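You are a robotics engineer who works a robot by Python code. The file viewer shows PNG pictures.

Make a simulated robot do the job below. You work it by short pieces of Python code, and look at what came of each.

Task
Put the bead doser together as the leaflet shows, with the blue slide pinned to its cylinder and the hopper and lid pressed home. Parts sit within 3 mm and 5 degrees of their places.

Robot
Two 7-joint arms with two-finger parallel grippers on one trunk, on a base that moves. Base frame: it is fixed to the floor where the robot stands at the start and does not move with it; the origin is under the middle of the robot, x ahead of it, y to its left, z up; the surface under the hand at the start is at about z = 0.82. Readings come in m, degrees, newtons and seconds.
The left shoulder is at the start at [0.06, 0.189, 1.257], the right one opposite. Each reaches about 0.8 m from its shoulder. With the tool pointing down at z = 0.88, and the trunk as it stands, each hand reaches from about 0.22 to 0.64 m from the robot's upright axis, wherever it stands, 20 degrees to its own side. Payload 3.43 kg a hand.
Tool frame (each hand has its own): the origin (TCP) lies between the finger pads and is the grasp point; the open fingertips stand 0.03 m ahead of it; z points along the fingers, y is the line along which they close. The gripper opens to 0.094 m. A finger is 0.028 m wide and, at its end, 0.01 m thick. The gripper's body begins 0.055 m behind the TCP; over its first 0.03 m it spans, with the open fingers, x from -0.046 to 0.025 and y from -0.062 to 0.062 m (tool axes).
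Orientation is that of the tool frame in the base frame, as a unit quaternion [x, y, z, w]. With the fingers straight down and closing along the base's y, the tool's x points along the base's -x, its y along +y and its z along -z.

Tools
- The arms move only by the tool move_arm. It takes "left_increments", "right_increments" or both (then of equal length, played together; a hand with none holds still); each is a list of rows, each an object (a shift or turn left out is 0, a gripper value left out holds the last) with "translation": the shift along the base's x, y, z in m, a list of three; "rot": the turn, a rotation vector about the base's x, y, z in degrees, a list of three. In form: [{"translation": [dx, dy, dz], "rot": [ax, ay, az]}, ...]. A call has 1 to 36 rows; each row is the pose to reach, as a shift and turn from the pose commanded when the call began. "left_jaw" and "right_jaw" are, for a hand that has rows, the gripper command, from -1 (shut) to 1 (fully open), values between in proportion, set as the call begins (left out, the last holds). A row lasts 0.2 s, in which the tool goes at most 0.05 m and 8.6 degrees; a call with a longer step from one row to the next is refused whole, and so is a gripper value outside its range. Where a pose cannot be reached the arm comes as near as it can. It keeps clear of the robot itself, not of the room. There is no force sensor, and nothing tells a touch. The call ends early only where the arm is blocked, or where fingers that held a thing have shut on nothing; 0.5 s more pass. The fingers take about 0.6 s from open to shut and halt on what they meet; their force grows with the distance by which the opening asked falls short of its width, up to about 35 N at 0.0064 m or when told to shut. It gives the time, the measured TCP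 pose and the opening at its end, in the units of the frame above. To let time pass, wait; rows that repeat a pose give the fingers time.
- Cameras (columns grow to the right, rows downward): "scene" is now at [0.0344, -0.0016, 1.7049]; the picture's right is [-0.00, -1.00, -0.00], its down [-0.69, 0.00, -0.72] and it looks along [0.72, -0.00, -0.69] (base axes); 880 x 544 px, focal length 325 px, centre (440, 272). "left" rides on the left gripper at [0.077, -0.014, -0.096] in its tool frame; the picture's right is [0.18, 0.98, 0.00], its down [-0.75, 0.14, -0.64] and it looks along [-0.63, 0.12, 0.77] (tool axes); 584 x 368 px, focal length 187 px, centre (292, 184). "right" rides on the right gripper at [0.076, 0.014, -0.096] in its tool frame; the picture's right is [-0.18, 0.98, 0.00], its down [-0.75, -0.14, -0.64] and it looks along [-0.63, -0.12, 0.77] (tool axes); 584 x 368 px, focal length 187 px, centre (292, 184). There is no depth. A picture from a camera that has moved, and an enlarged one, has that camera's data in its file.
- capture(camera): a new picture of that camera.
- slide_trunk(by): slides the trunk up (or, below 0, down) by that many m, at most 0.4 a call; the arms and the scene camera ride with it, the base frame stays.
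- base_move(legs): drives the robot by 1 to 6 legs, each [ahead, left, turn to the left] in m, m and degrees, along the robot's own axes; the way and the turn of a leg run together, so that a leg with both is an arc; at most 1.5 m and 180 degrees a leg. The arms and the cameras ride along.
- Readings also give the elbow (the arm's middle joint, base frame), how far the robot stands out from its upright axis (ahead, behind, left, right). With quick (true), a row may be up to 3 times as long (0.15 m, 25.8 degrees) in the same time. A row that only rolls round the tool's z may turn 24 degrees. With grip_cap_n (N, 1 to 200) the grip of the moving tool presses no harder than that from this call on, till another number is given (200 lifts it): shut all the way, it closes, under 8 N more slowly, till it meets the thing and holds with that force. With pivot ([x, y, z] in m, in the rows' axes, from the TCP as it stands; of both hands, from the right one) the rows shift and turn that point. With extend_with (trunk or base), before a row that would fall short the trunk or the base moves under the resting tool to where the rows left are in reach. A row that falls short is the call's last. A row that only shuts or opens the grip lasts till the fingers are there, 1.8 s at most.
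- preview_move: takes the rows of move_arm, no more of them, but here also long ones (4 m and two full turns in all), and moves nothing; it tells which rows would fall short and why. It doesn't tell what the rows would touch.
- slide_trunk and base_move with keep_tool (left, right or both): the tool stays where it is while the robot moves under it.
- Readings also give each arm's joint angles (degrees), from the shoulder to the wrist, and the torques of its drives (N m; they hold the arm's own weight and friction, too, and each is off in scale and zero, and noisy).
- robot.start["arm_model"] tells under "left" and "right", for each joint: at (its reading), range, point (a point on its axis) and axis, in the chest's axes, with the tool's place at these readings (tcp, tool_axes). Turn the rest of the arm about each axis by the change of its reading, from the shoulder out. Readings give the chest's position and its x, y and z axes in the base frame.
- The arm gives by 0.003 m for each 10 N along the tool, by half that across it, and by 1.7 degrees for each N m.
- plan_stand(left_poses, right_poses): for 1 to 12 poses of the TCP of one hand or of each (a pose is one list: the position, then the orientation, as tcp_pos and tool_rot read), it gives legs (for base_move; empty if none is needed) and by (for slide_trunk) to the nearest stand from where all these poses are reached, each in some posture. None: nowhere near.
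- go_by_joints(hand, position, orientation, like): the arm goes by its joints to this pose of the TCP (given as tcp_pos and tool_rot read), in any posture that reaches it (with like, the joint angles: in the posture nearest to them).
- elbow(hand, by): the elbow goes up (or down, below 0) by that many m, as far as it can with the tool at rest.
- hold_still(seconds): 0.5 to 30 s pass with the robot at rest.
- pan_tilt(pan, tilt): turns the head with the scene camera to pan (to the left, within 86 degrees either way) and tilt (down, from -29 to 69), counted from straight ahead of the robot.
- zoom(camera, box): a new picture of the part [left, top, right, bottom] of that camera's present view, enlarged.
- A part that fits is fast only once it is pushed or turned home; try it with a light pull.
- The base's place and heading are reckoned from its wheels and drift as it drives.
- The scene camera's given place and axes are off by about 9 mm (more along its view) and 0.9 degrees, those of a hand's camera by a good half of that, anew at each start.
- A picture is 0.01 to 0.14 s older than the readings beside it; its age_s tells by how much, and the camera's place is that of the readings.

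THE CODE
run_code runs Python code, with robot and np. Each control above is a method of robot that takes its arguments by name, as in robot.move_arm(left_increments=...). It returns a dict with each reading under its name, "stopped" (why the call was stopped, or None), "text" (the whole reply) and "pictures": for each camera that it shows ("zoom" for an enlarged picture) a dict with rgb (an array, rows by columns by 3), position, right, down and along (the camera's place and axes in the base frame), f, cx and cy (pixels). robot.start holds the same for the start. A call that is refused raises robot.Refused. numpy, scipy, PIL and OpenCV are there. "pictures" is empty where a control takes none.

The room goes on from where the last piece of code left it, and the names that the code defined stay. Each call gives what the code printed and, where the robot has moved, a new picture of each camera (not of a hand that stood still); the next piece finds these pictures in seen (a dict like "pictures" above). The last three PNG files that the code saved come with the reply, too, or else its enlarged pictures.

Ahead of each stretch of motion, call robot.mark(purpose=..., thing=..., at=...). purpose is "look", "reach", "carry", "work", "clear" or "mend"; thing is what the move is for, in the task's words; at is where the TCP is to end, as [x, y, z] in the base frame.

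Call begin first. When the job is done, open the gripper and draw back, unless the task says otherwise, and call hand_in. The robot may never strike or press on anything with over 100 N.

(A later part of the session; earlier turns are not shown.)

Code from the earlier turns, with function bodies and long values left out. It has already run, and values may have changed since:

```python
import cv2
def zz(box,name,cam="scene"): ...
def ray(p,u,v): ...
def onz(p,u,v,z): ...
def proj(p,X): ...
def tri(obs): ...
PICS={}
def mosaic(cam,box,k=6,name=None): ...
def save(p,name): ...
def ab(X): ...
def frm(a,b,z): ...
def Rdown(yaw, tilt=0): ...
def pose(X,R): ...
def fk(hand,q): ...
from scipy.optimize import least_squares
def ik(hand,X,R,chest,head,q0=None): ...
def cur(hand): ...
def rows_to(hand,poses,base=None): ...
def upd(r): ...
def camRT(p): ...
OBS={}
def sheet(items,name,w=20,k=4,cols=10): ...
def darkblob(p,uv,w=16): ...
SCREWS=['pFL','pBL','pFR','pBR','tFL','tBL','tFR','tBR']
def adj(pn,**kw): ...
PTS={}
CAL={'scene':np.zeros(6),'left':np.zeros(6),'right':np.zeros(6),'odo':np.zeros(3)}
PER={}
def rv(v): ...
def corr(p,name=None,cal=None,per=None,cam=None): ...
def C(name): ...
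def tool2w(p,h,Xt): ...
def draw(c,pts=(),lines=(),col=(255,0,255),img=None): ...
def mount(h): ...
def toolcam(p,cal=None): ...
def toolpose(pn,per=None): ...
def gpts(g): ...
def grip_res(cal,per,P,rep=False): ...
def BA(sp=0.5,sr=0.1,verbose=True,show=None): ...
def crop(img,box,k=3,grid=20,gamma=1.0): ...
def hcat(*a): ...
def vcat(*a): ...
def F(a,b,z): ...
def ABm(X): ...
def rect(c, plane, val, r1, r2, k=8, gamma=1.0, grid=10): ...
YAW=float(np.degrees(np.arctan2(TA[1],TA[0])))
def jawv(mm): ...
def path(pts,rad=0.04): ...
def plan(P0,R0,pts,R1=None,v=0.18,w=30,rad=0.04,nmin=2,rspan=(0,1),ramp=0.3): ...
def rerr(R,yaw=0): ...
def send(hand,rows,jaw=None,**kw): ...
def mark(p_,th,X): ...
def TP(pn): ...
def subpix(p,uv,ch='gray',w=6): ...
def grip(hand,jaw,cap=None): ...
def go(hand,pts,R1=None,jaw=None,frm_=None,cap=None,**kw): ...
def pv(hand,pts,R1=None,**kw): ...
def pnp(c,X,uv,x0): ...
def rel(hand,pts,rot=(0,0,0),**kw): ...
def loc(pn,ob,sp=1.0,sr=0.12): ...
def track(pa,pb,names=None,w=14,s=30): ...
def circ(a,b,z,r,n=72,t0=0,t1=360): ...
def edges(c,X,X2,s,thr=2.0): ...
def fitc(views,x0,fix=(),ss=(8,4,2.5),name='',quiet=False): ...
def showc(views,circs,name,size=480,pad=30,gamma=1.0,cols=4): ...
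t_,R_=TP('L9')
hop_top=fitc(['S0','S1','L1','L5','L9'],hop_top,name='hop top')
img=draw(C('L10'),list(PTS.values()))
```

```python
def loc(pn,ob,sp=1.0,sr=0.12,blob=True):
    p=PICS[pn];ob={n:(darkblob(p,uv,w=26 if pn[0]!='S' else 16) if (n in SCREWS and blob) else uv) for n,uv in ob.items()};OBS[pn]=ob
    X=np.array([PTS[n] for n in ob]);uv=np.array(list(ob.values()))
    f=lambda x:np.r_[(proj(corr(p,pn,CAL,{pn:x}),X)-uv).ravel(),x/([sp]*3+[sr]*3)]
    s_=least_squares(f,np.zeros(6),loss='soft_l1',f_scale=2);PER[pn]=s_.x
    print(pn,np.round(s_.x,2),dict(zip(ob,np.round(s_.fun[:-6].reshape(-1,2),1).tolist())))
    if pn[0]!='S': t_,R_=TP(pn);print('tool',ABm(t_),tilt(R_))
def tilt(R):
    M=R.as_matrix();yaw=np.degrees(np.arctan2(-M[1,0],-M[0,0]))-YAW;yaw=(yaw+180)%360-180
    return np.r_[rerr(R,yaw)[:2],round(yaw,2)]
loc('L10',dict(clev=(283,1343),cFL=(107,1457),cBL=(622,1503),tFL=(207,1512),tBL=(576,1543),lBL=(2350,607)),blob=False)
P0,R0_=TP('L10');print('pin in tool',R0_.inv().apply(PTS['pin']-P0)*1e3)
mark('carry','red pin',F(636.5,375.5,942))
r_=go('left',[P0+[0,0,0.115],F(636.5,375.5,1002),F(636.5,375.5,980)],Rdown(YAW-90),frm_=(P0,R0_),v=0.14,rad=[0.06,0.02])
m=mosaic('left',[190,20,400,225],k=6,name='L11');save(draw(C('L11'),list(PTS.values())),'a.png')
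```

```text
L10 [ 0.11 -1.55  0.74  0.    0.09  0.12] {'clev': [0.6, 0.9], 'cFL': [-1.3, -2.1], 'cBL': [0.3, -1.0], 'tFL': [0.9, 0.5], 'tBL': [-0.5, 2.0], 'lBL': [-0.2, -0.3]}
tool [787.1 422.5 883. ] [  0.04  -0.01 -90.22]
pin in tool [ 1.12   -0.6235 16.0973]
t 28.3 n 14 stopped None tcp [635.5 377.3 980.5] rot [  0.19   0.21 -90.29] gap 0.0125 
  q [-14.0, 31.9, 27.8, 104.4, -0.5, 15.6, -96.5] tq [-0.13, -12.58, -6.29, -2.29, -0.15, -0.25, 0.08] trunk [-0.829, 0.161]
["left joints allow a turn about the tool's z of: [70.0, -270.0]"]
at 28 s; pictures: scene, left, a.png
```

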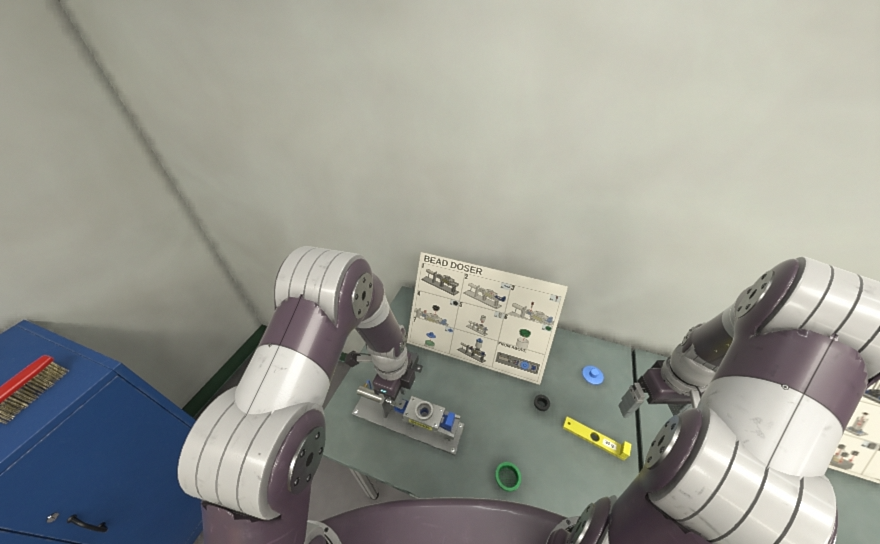

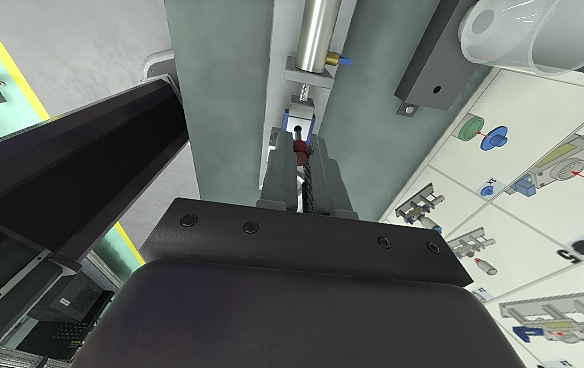

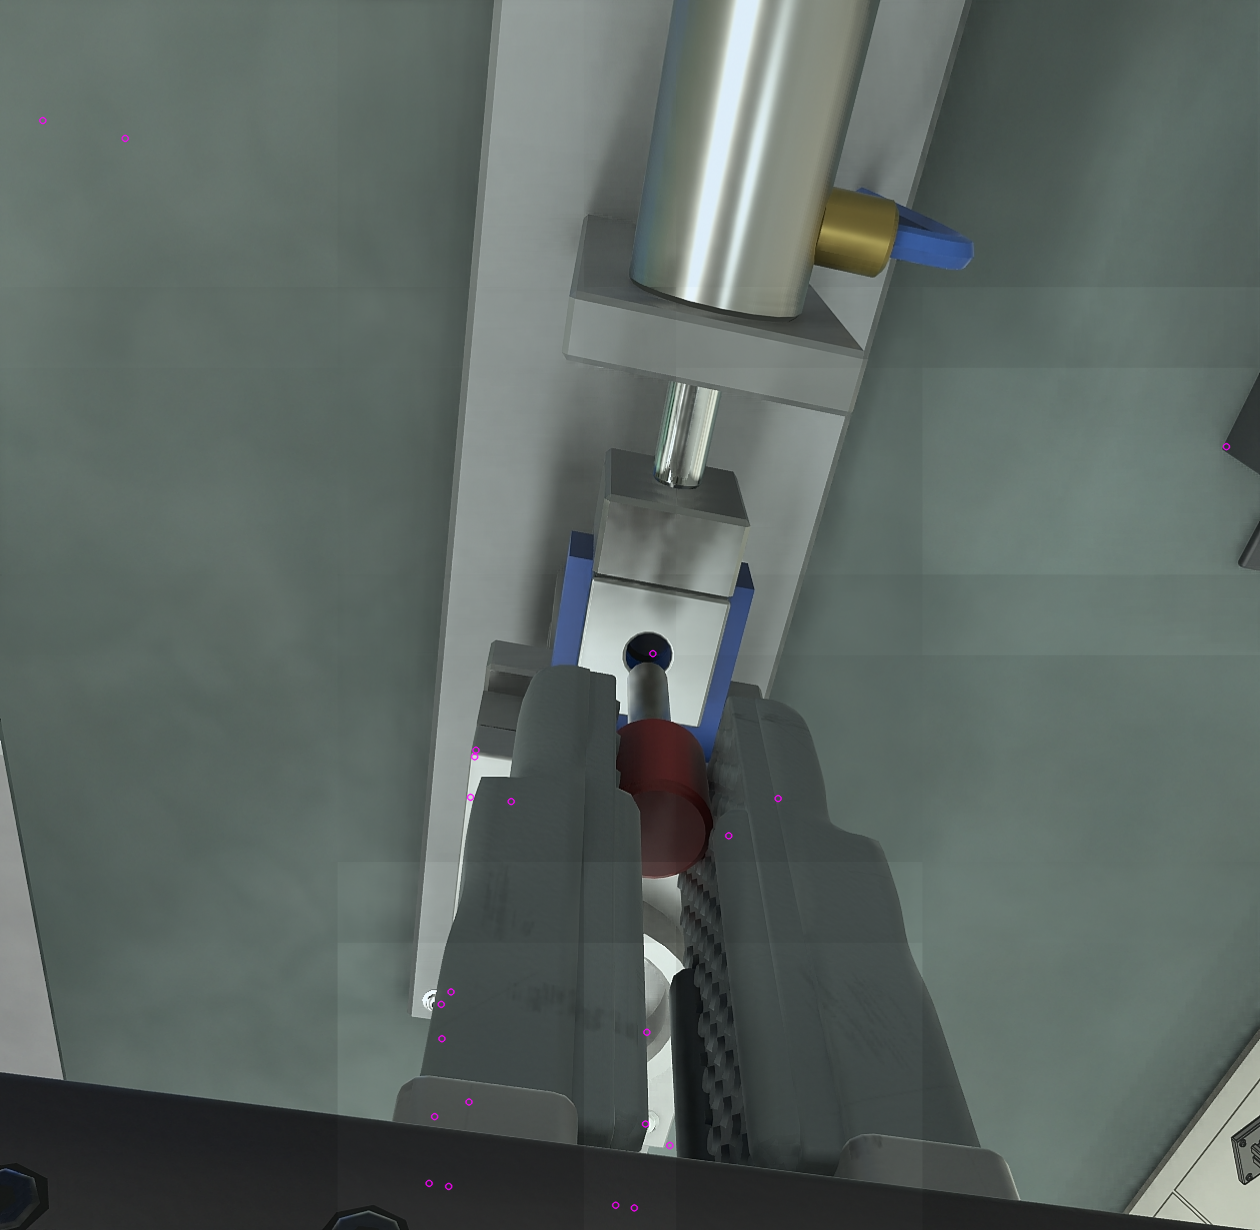

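```python
m=mosaic('left',[190,0,540,225],k=6,name='L11');save(draw(C('L11'),list(PTS.values()))[200:1000,400:2100],'a.png')
save(crop(m['rgb'],(540,630,780,1020),3,gamma=0.7),'b.png')
m=mosaic('scene',[315,320,640,500],name='S11');save(crop(m['rgb'],(400,380,640,600),4),'c.png')
```

```text
at 28 s; pictures: a.png, b.png, c.png
```

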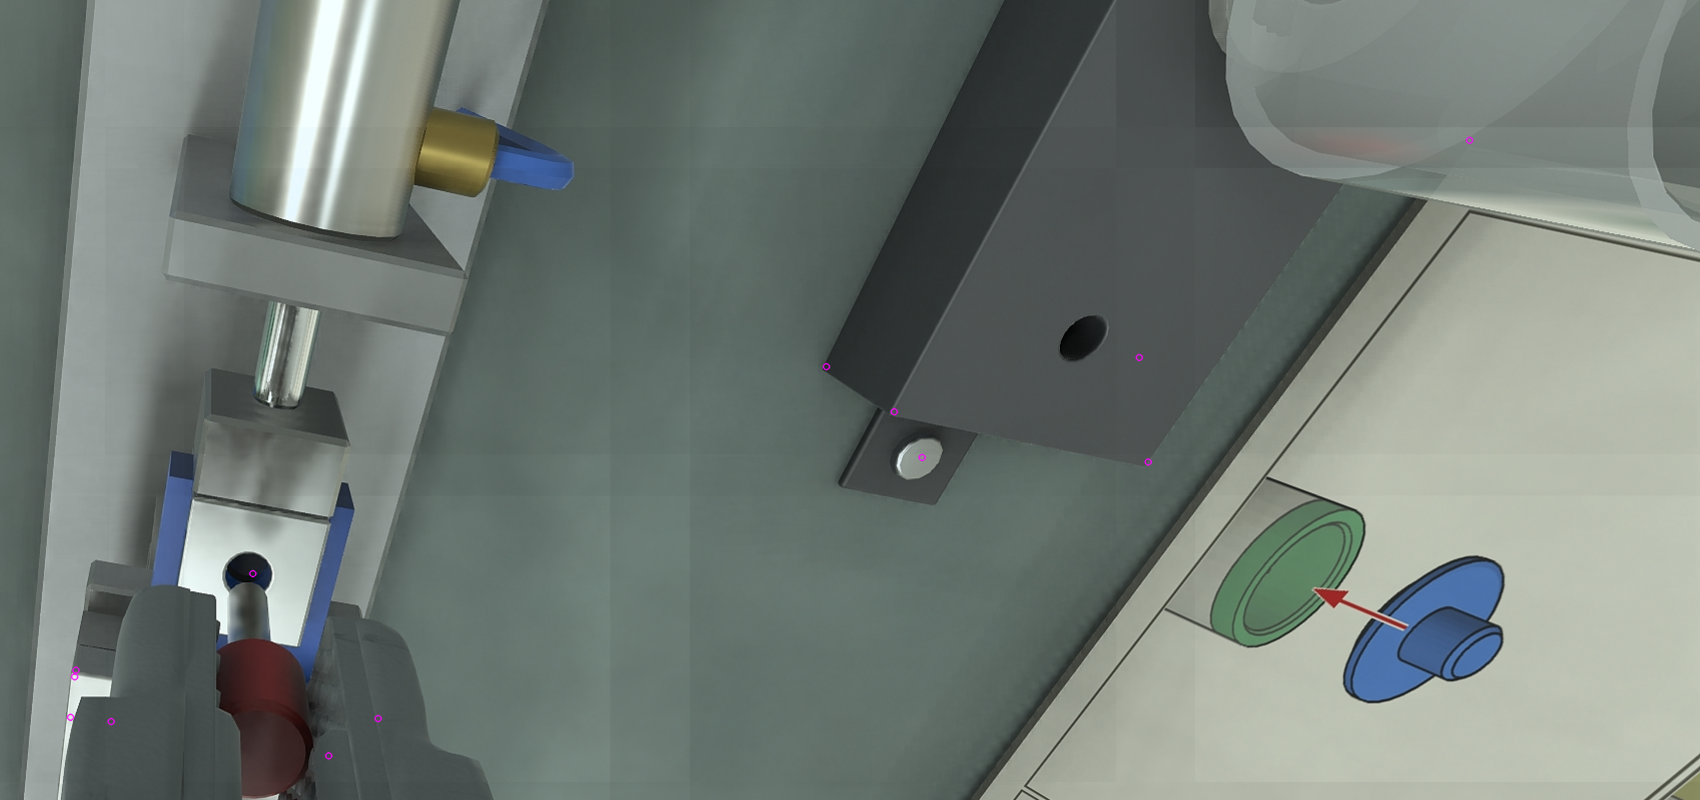

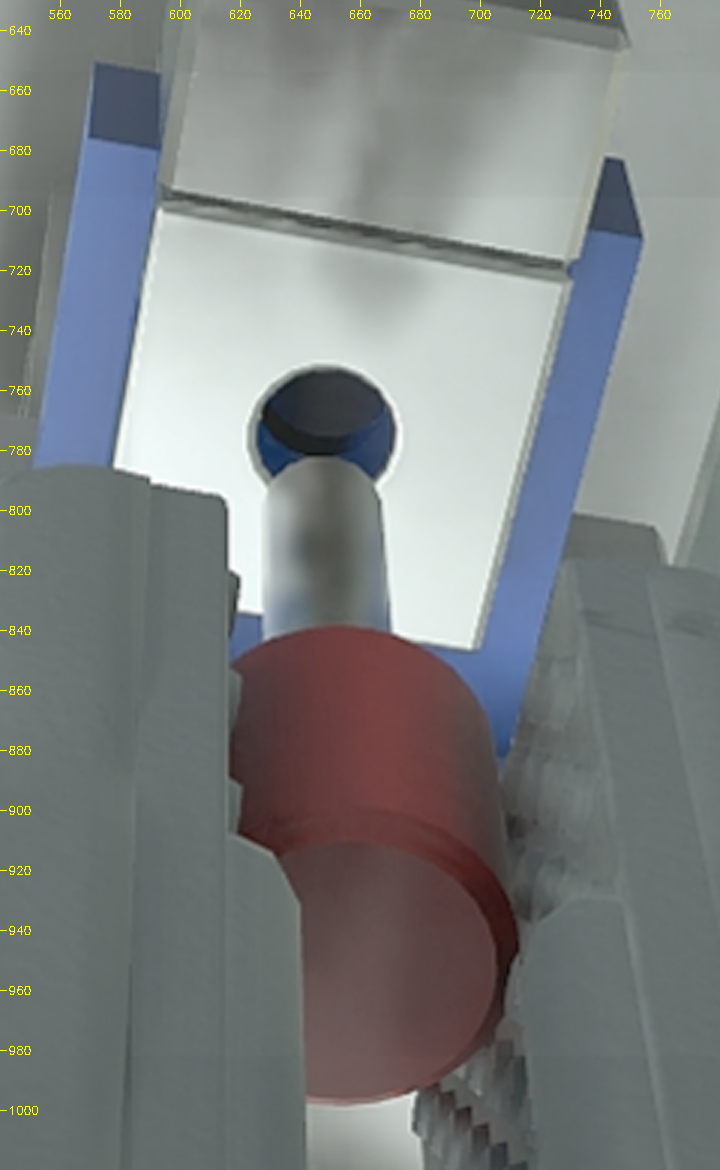

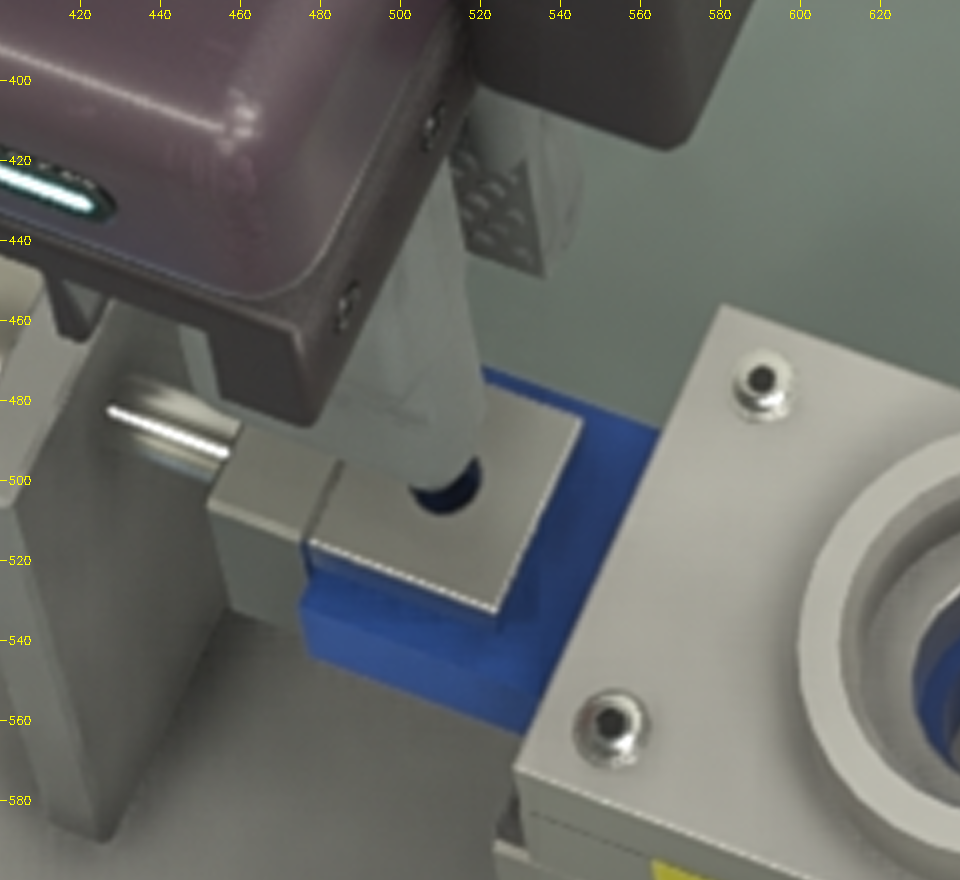

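```python
loc('L11',dict(clev=(647.7,774.3),hFRb=(1223,570),hFRt=(1291,614),hBRt=(1544,666),hsR=(1320,658)))
P,R=TP('L11');zt=P[2]*1e3;print('pin top predicted',ABm(P+R.apply([1.12e-3,0,16.1e-3])),'tip',ABm(P+R.apply([1.12e-3,0,60e-3])))
hole=fitc([('L11',-50,230)],[636.5,375.4,908.8,3.8],fix=(2,),ss=(3,2),name='hole')
hb=fitc([('L11',20,130)],[635.8,377.8,zt-31.8,7],fix=(2,3),name='head bottom')
ht=fitc([('L11',-110,40)],[635.8,377.8,zt-16.6,7],fix=(2,3),name='head top')
for L in (26,28,30): tp=fitc([('L11',0,180)],[*hb[:2],zt-31.8-L,3],fix=(2,3),name='tip %d'%L)
showc(['L11'],[hole,hb,ht,tp,[*hb[:2],908.8,3]],'a.png',size=1000,gamma=0.7)
```

```text
L11 [ 0.66 -0.38 -0.16  0.04  0.03  0.11] {'clev': [0.4, 0.4], 'hFRb': [0.3, -1.1], 'hFRt': [-0.3, 0.1], 'hBRt': [0.5, -1.0], 'hsR': [-1.1, 1.9]}
tool [635.6 376.3 981.4] [  0.12  -0.09 -90.22]
pin top predicted [635.7 377.4 965.3] tip [635.7 377.5 921.4]
hole [636.41 375.16 908.8    3.93] n [90] mad 0.08
head bottom [635.64 377.61 949.6    7.  ] n [89] mad 0.07
head top [635.59 377.71 964.8    7.  ] n [80] mad 0.20
tip 26 [635.62 377.56 923.6    3.  ] n [90] mad 0.03
tip 28 [635.85 376.71 921.6    3.  ] n [90] mad 0.02
tip 30 [635.71 377.01 919.6    3.  ] n [72] mad 0.66
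at 28 s; pictures: a.png
```

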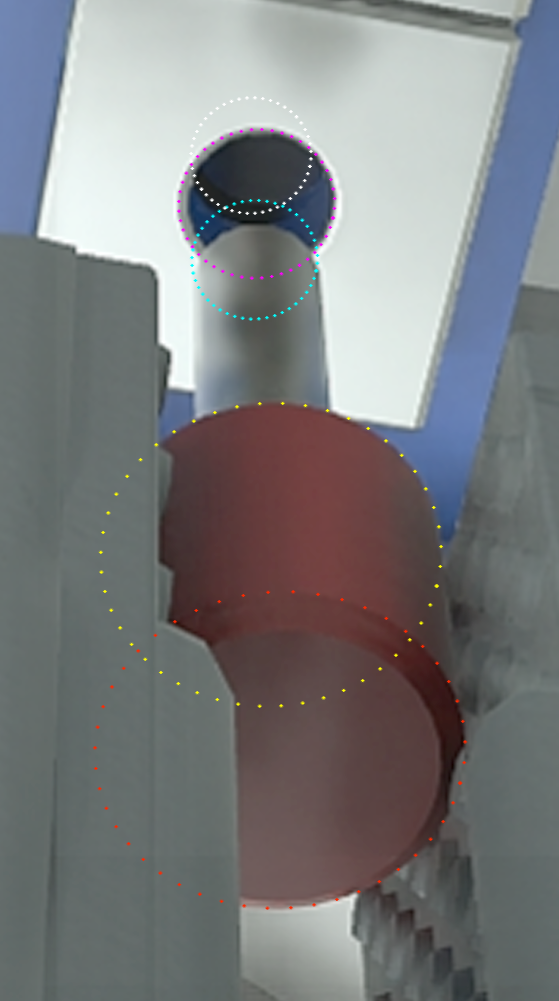

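```python
r_=rel('left',[(0.8,-2.2,-5),(0.8,-2.2,-11)],v=0.025,rad=0.003)
m=mosaic('left',[190,0,540,225],k=6,name='L12')
ob=track('L11','L12');ob.pop('clev',None);loc('L12',ob)
save(crop(m['rgb'],(540,630,780,1020),3,gamma=0.7),'b.png')
P,R=TP('L12');zt=P[2]*1e3;g=ABm(P+R.apply([1.3e-3,0,30e-3]))
hole=fitc([('L12',-20,200)],[636.5,375.4,908.8,3.93],fix=(2,3),ss=(4,3,2),name='hole')
hb=fitc([('L12',20,130)],[*g[:2],zt-31.8,7],fix=(2,3),name='head bottom')
tp=fitc([('L12',0,180)],[*hb[:2],zt-31.8-26,3],fix=(2,3),ss=(3,2),name='tip')
showc(['L12'],[hole,hb,tp,[*hb[:2],908.8,3]],'a.png',size=800,gamma=0.7)
```

```text
t 29.4 n 4 stopped None tcp [637.6 374.3 970.4] rot [  0.19   0.21 -90.29] gap 0.0125 
  q [-14.5, 33.9, 28.3, 103.0, -0.5, 14.6, -96.0] tq [-0.01, -12.67, -6.48, -1.83, -0.05, -0.23, 0.09] trunk [-0.829, 0.161]
["left joints allow a turn about the tool's z of: [70.0, -270.0]"]
L12 [ 0.89  0.02  0.39 -0.   -0.01  0.01] {'hFRb': [0.9, -1.0], 'hFRt': [0.7, 0.3], 'hBRt': [0.2, -1.3], 'hsR': [-3.3, 3.8]}
tool [637.1 373.8 970.8] [  0.11  -0.15 -90.22]
hole [635.93 374.96 908.8    3.93] n [89] mad 0.12
head bottom [637.1  375.16 938.98   7.  ] n [90] mad 0.01
tip [637.12 375.11 912.98   3.  ] n [90] mad 0.02
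at 29 s; pictures: scene, left, b.png, a.png
```

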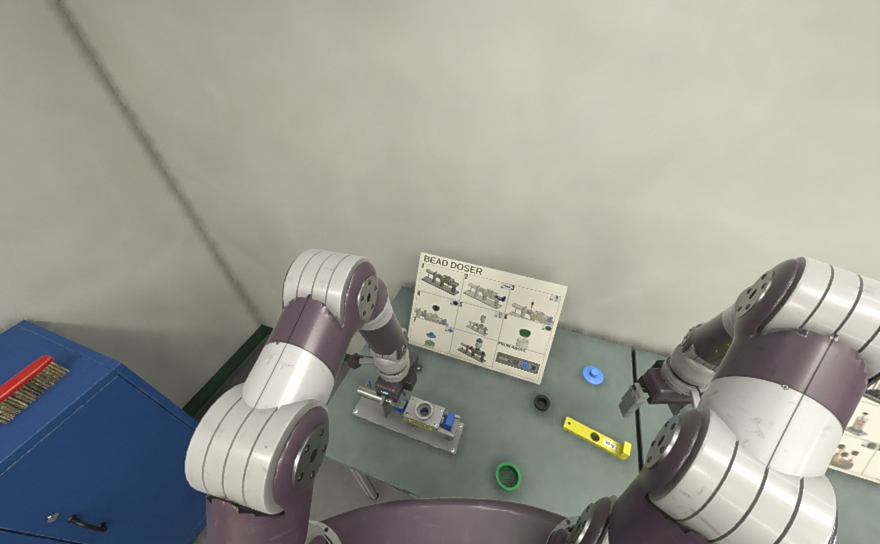

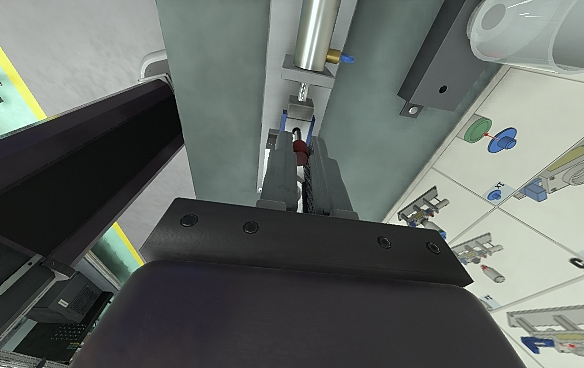

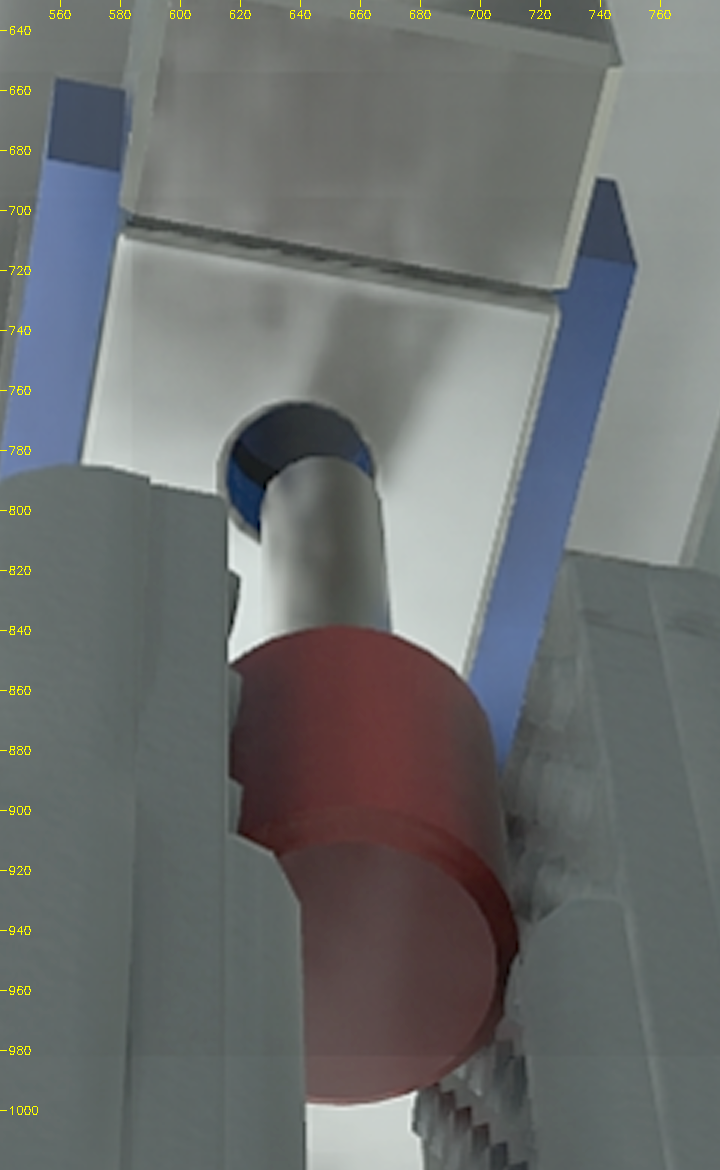

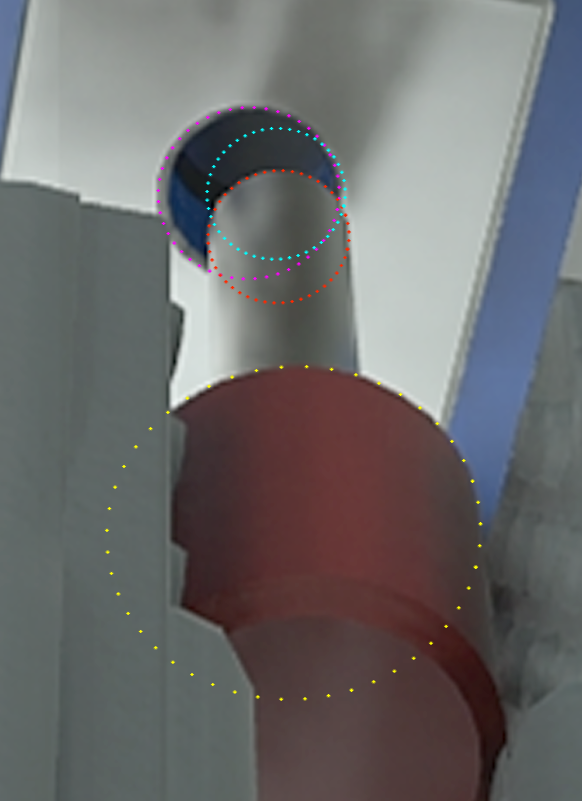

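```python
r_=rel('left',[(-1.0,0,-1.2),(-1.0,0,-9)],v=0.015,rad=0.001)
m=mosaic('left',[190,0,540,225],k=6,name='L13')
ob=track('L12','L13');ob.pop('hsR',None);loc('L13',ob)
P,R=TP('L13');zt=P[2]*1e3;g=ABm(P+R.apply([1.3e-3,0,30e-3]))
hb=fitc([('L13',20,130)],[*g[:2],zt-31.8,7],fix=(2,3),name='head bottom')
save(crop(m['rgb'],(540,630,780,1020),3,gamma=0.7),'b.png')
```

```text
t 30.7 n 5 stopped None tcp [636.6 374.8 960.8] rot [  0.19   0.21 -90.29] gap 0.0125 
  q [-14.4, 35.1, 28.8, 102.3, -0.5, 13.6, -96.1] tq [-0.14, -12.68, -6.87, -1.85, -0.07, -0.19, 0.13] trunk [-0.829, 0.161]
["left joints allow a turn about the tool's z of: [70.0, -270.0]"]
L13 [-0.03  0.35  0.34  0.02 -0.04  0.06] {'hFRb': [0.1, -0.8], 'hFRt': [-0.6, 1.1], 'hBRt': [0.4, -0.4]}
tool [636.7 373.7 961.9] [  0.1   -0.03 -90.19]
head bottom [636.69 375.04 930.1    7.  ] n [90] mad 0.01
at 31 s; pictures: scene, left, b.png
```

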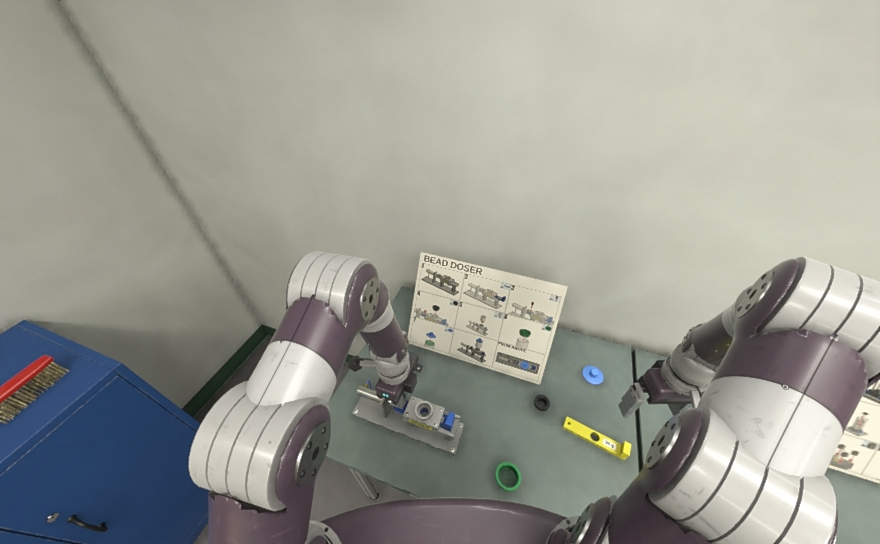

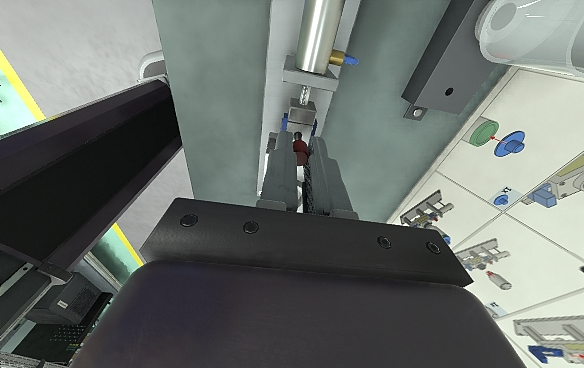

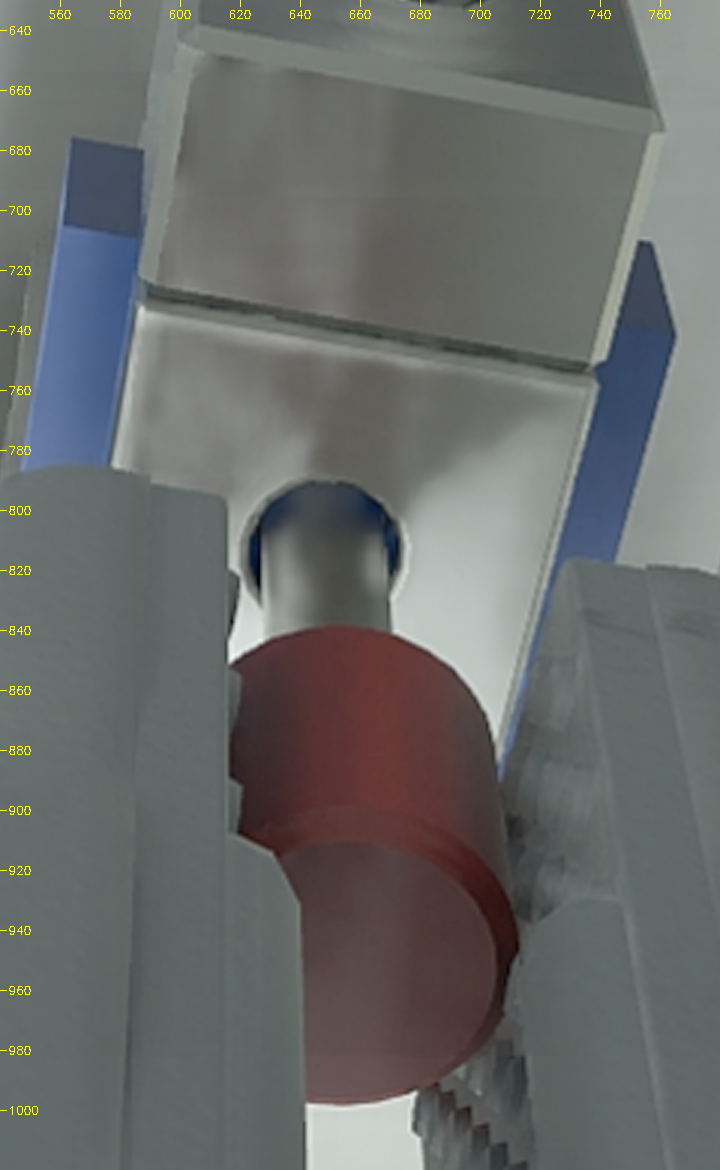

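```python
mark('work','red pin',F(636.6,374,940.3))
r_=rel('left',[(0,0.2,-22)],v=0.03)
m=mosaic('left',[190,0,540,225],k=6,name='L14')
ob=track('L13','L14');loc('L14',ob)
P,R=TP('L14');zt=P[2]*1e3;g=ABm(P+R.apply([1.3e-3,0,30e-3]))
hb=fitc([('L14',20,130)],[*g[:2],zt-31.8,7],fix=(2,3),name='head bottom')
save(crop(m['rgb'],(480,630,840,1020),3,gamma=0.7),'b.png')
# black bushing, green sieve, lid
V=['S0','S1','L2','L7b',('R1',60,240)]
X,e=tri([(C('S0'),1184,636),(C('S1'),1362,495)]);print(ABm(X),e)
bk_o=fitc(V[:4],[*ABm(X),21],name='black top outer');bk_i=fitc(V[:4],[*bk_o[:3],13.5],name='black top inner',ss=(5,3,2))
showc(['S0','S1','L2','L7b','R1'],[bk_o,bk_i,[*bk_o[:2],830,bk_o[3]],[*bk_o[:2],820,15]],'a.png',size=560,cols=3,gamma=0.6)
```

```text
t 32.2 n 6 stopped None tcp [637.2 373.4 939.7] rot [  0.24   0.09 -90.29] gap 0.0125 
  q [-14.5, 38.4, 29.8, 100.2, -0.8, 11.3, -95.7] tq [0.13, -10.86, -5.13, -1.41, -0.05, -0.16, 0.09] trunk [-0.829, 0.161]
["left joints allow a turn about the tool's z of: [70.0, -270.0]"]
L14 [ 0.68 -0.24  0.02  0.03 -0.03  0.04] {'hFRb': [0.2, -0.6], 'hFRt': [0.1, 1.1], 'hBRt': [-0.2, -0.6]}
tool [636.5 373.2 940.4] [  0.2   -0.24 -90.17]
head bottom [636.64 374.59 908.61   7.  ] n [70] mad 0.04
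[796.   34.2 842.9] [array([1., 0.]), array([-1. ,  0.2])]
black top outer [796.65  33.05 841.99  20.95] n [90, 89, 90, 63] mad 0.16
black top inner [796.75  33.02 842.02  13.66] n [77, 87, 88, 46] mad 0.14
at 32 s; pictures: scene, left, b.png, a.png
```

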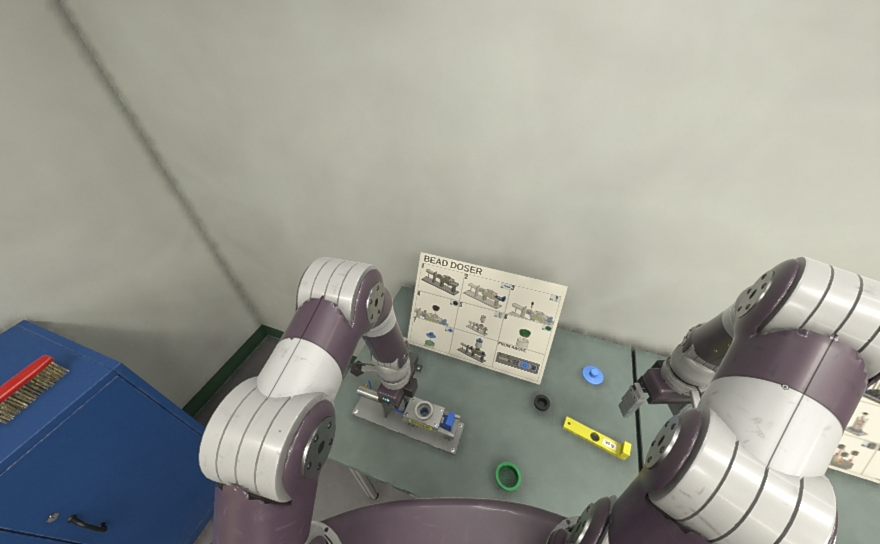

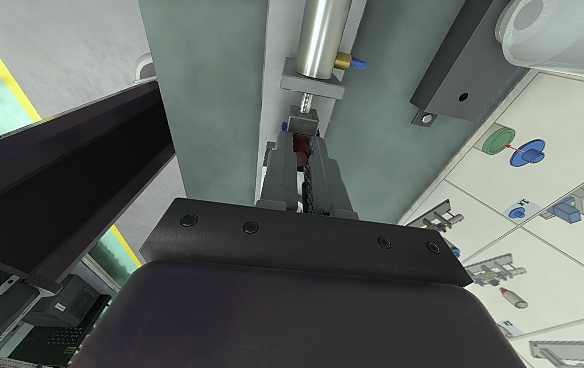

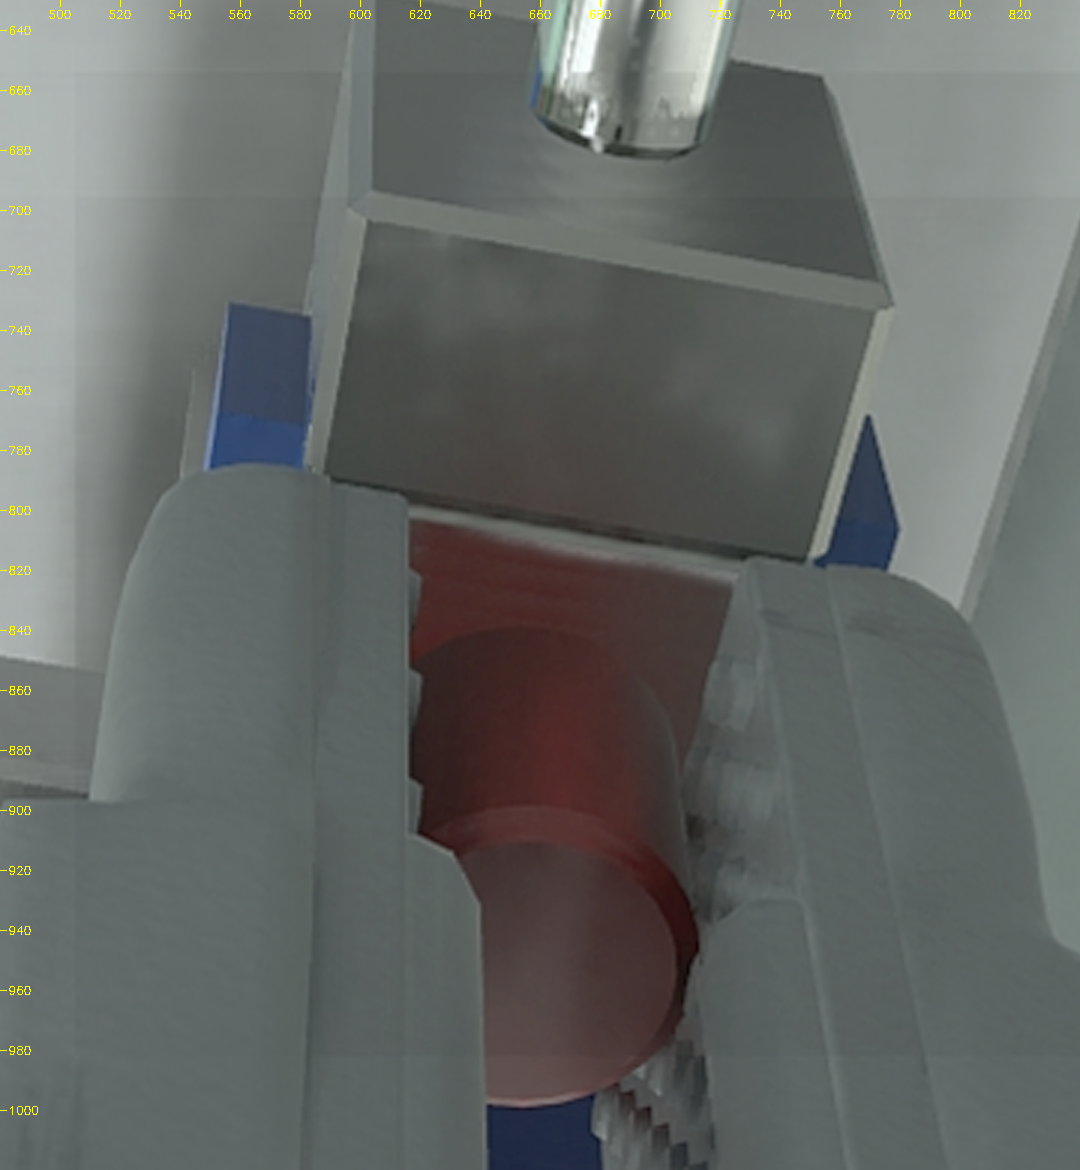

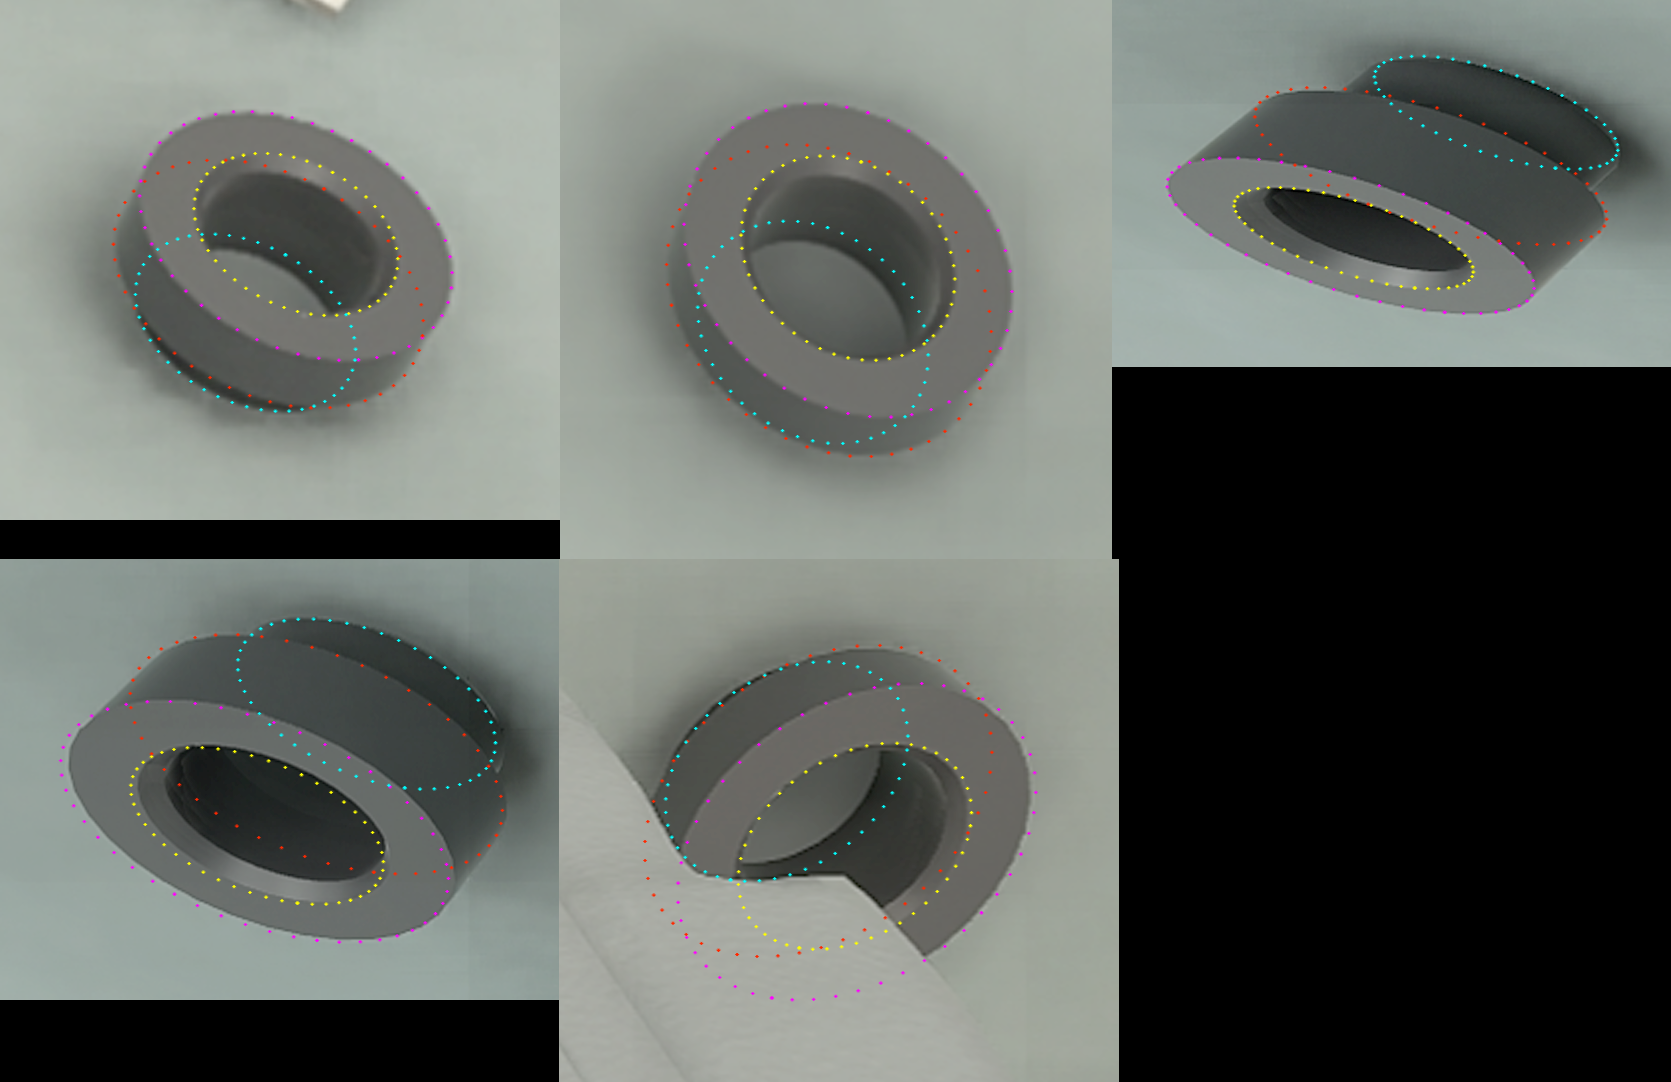

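```python
def both(L,Rr,ljaw=None,rjaw=None):
    n=max(len(plan(**L)),len(plan(**Rr)));lr=plan(**{**L,'nmin':n});rr=plan(**{**Rr,'nmin':n})
    t=robot.preview_move(left_increments=lr,right_increments=rr)['text']
    if not t.startswith('every row is in reach'): raise RuntimeError(t)
    a=dict(left_increments=lr,right_increments=rr)
    if ljaw is not None:a['left_jaw']=ljaw
    if rjaw is not None:a['right_jaw']=rjaw
    r_=upd(robot.move_arm(**a));print('t',r_['t'],n,r_['stopped'],[l_ for l_ in r_['text'].split('\n') if l_.split(':')[0] not in robot.start])
    for h in('left','right'): P,R=cur(h);print(h,ABm(P),tilt(R),r_[h+'_finger_gap'],r_[h+'_joint angles'],r_[h+'_joint torques'])
    return r_
mark('clear','red pin',F(636.5,373.2,1000))
r_=grip('left',jawv(21))
mark('reach','black bushing',F(796.7,33.1,862.3))
PL,RL=TP('L14');PR,RR=TP('R1')
r_=both(dict(P0=PL,R0=RL,pts=[PL+[0,0,0.065],F(786.6,481.7,1005),F(786.6,481.7,985)],R1=Rdown(YAW-90),rad=[0.04,0.02],v=0.16),
        dict(P0=PR,R0=RR,pts=[F(796.7,33.1,950),F(796.7,33.1,895)],R1=Rdown(YAW+20),rad=0.045,v=0.18),ljaw=jawv(74),rjaw=jawv(56))
m=mosaic('right',[60,0,584,250],k=6,name='R15');save(cv2.resize(draw(C('R15'),list(PTS.values())),None,fx=.5,fy=.5,interpolation=cv2.INTER_AREA),'a.png')
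m=mosaic('left',[60,0,440,280],k=6,name='L15');save(draw(C('L15'),list(PTS.values()))[700:1500,0:1000],'b.png')
```

```text
t 32.7 n 1 stopped None tcp [636.2 374.  938.7] rot [  0.09  -0.24 -90.19] gap 0.0216 
  q [-14.2, 38.6, 29.9, 100.2, 1.5, 11.0, -98.3] tq [-0.24, -12.36, -6.97, -2.36, -0.08, -0.19, -0.02] trunk [-0.829, 0.161]
["left joints allow a turn about the tool's z of: [70.0, -270.0]"]
t 36.2 12 None ["left joints allow a turn about the tool's z of: [60.0, -280.0]", "right joints allow a turn about the tool's z of: [180.0, -160.0]"]
left [787.  482.9 981.7] [ -0.31   0.14 -89.68] 0.0737 [-4.2, 60.3, 10.3, 63.5, 0.3, 46.1, -106.5] [-0.04, -17.29, -8.73, -4.63, -0.03, -0.14, 0.05]
right [792.8  33.2 896.3] [-0.2  -0.12 20.16] 0.056 [12.8, 46.0, 33.3, 87.8, -0.6, 12.8, -11.7] [1.1, -13.17, -8.85, -1.96, -0.18, -0.09, 0.13]
at 36 s; pictures: scene, right, left, a.png, b.png
```

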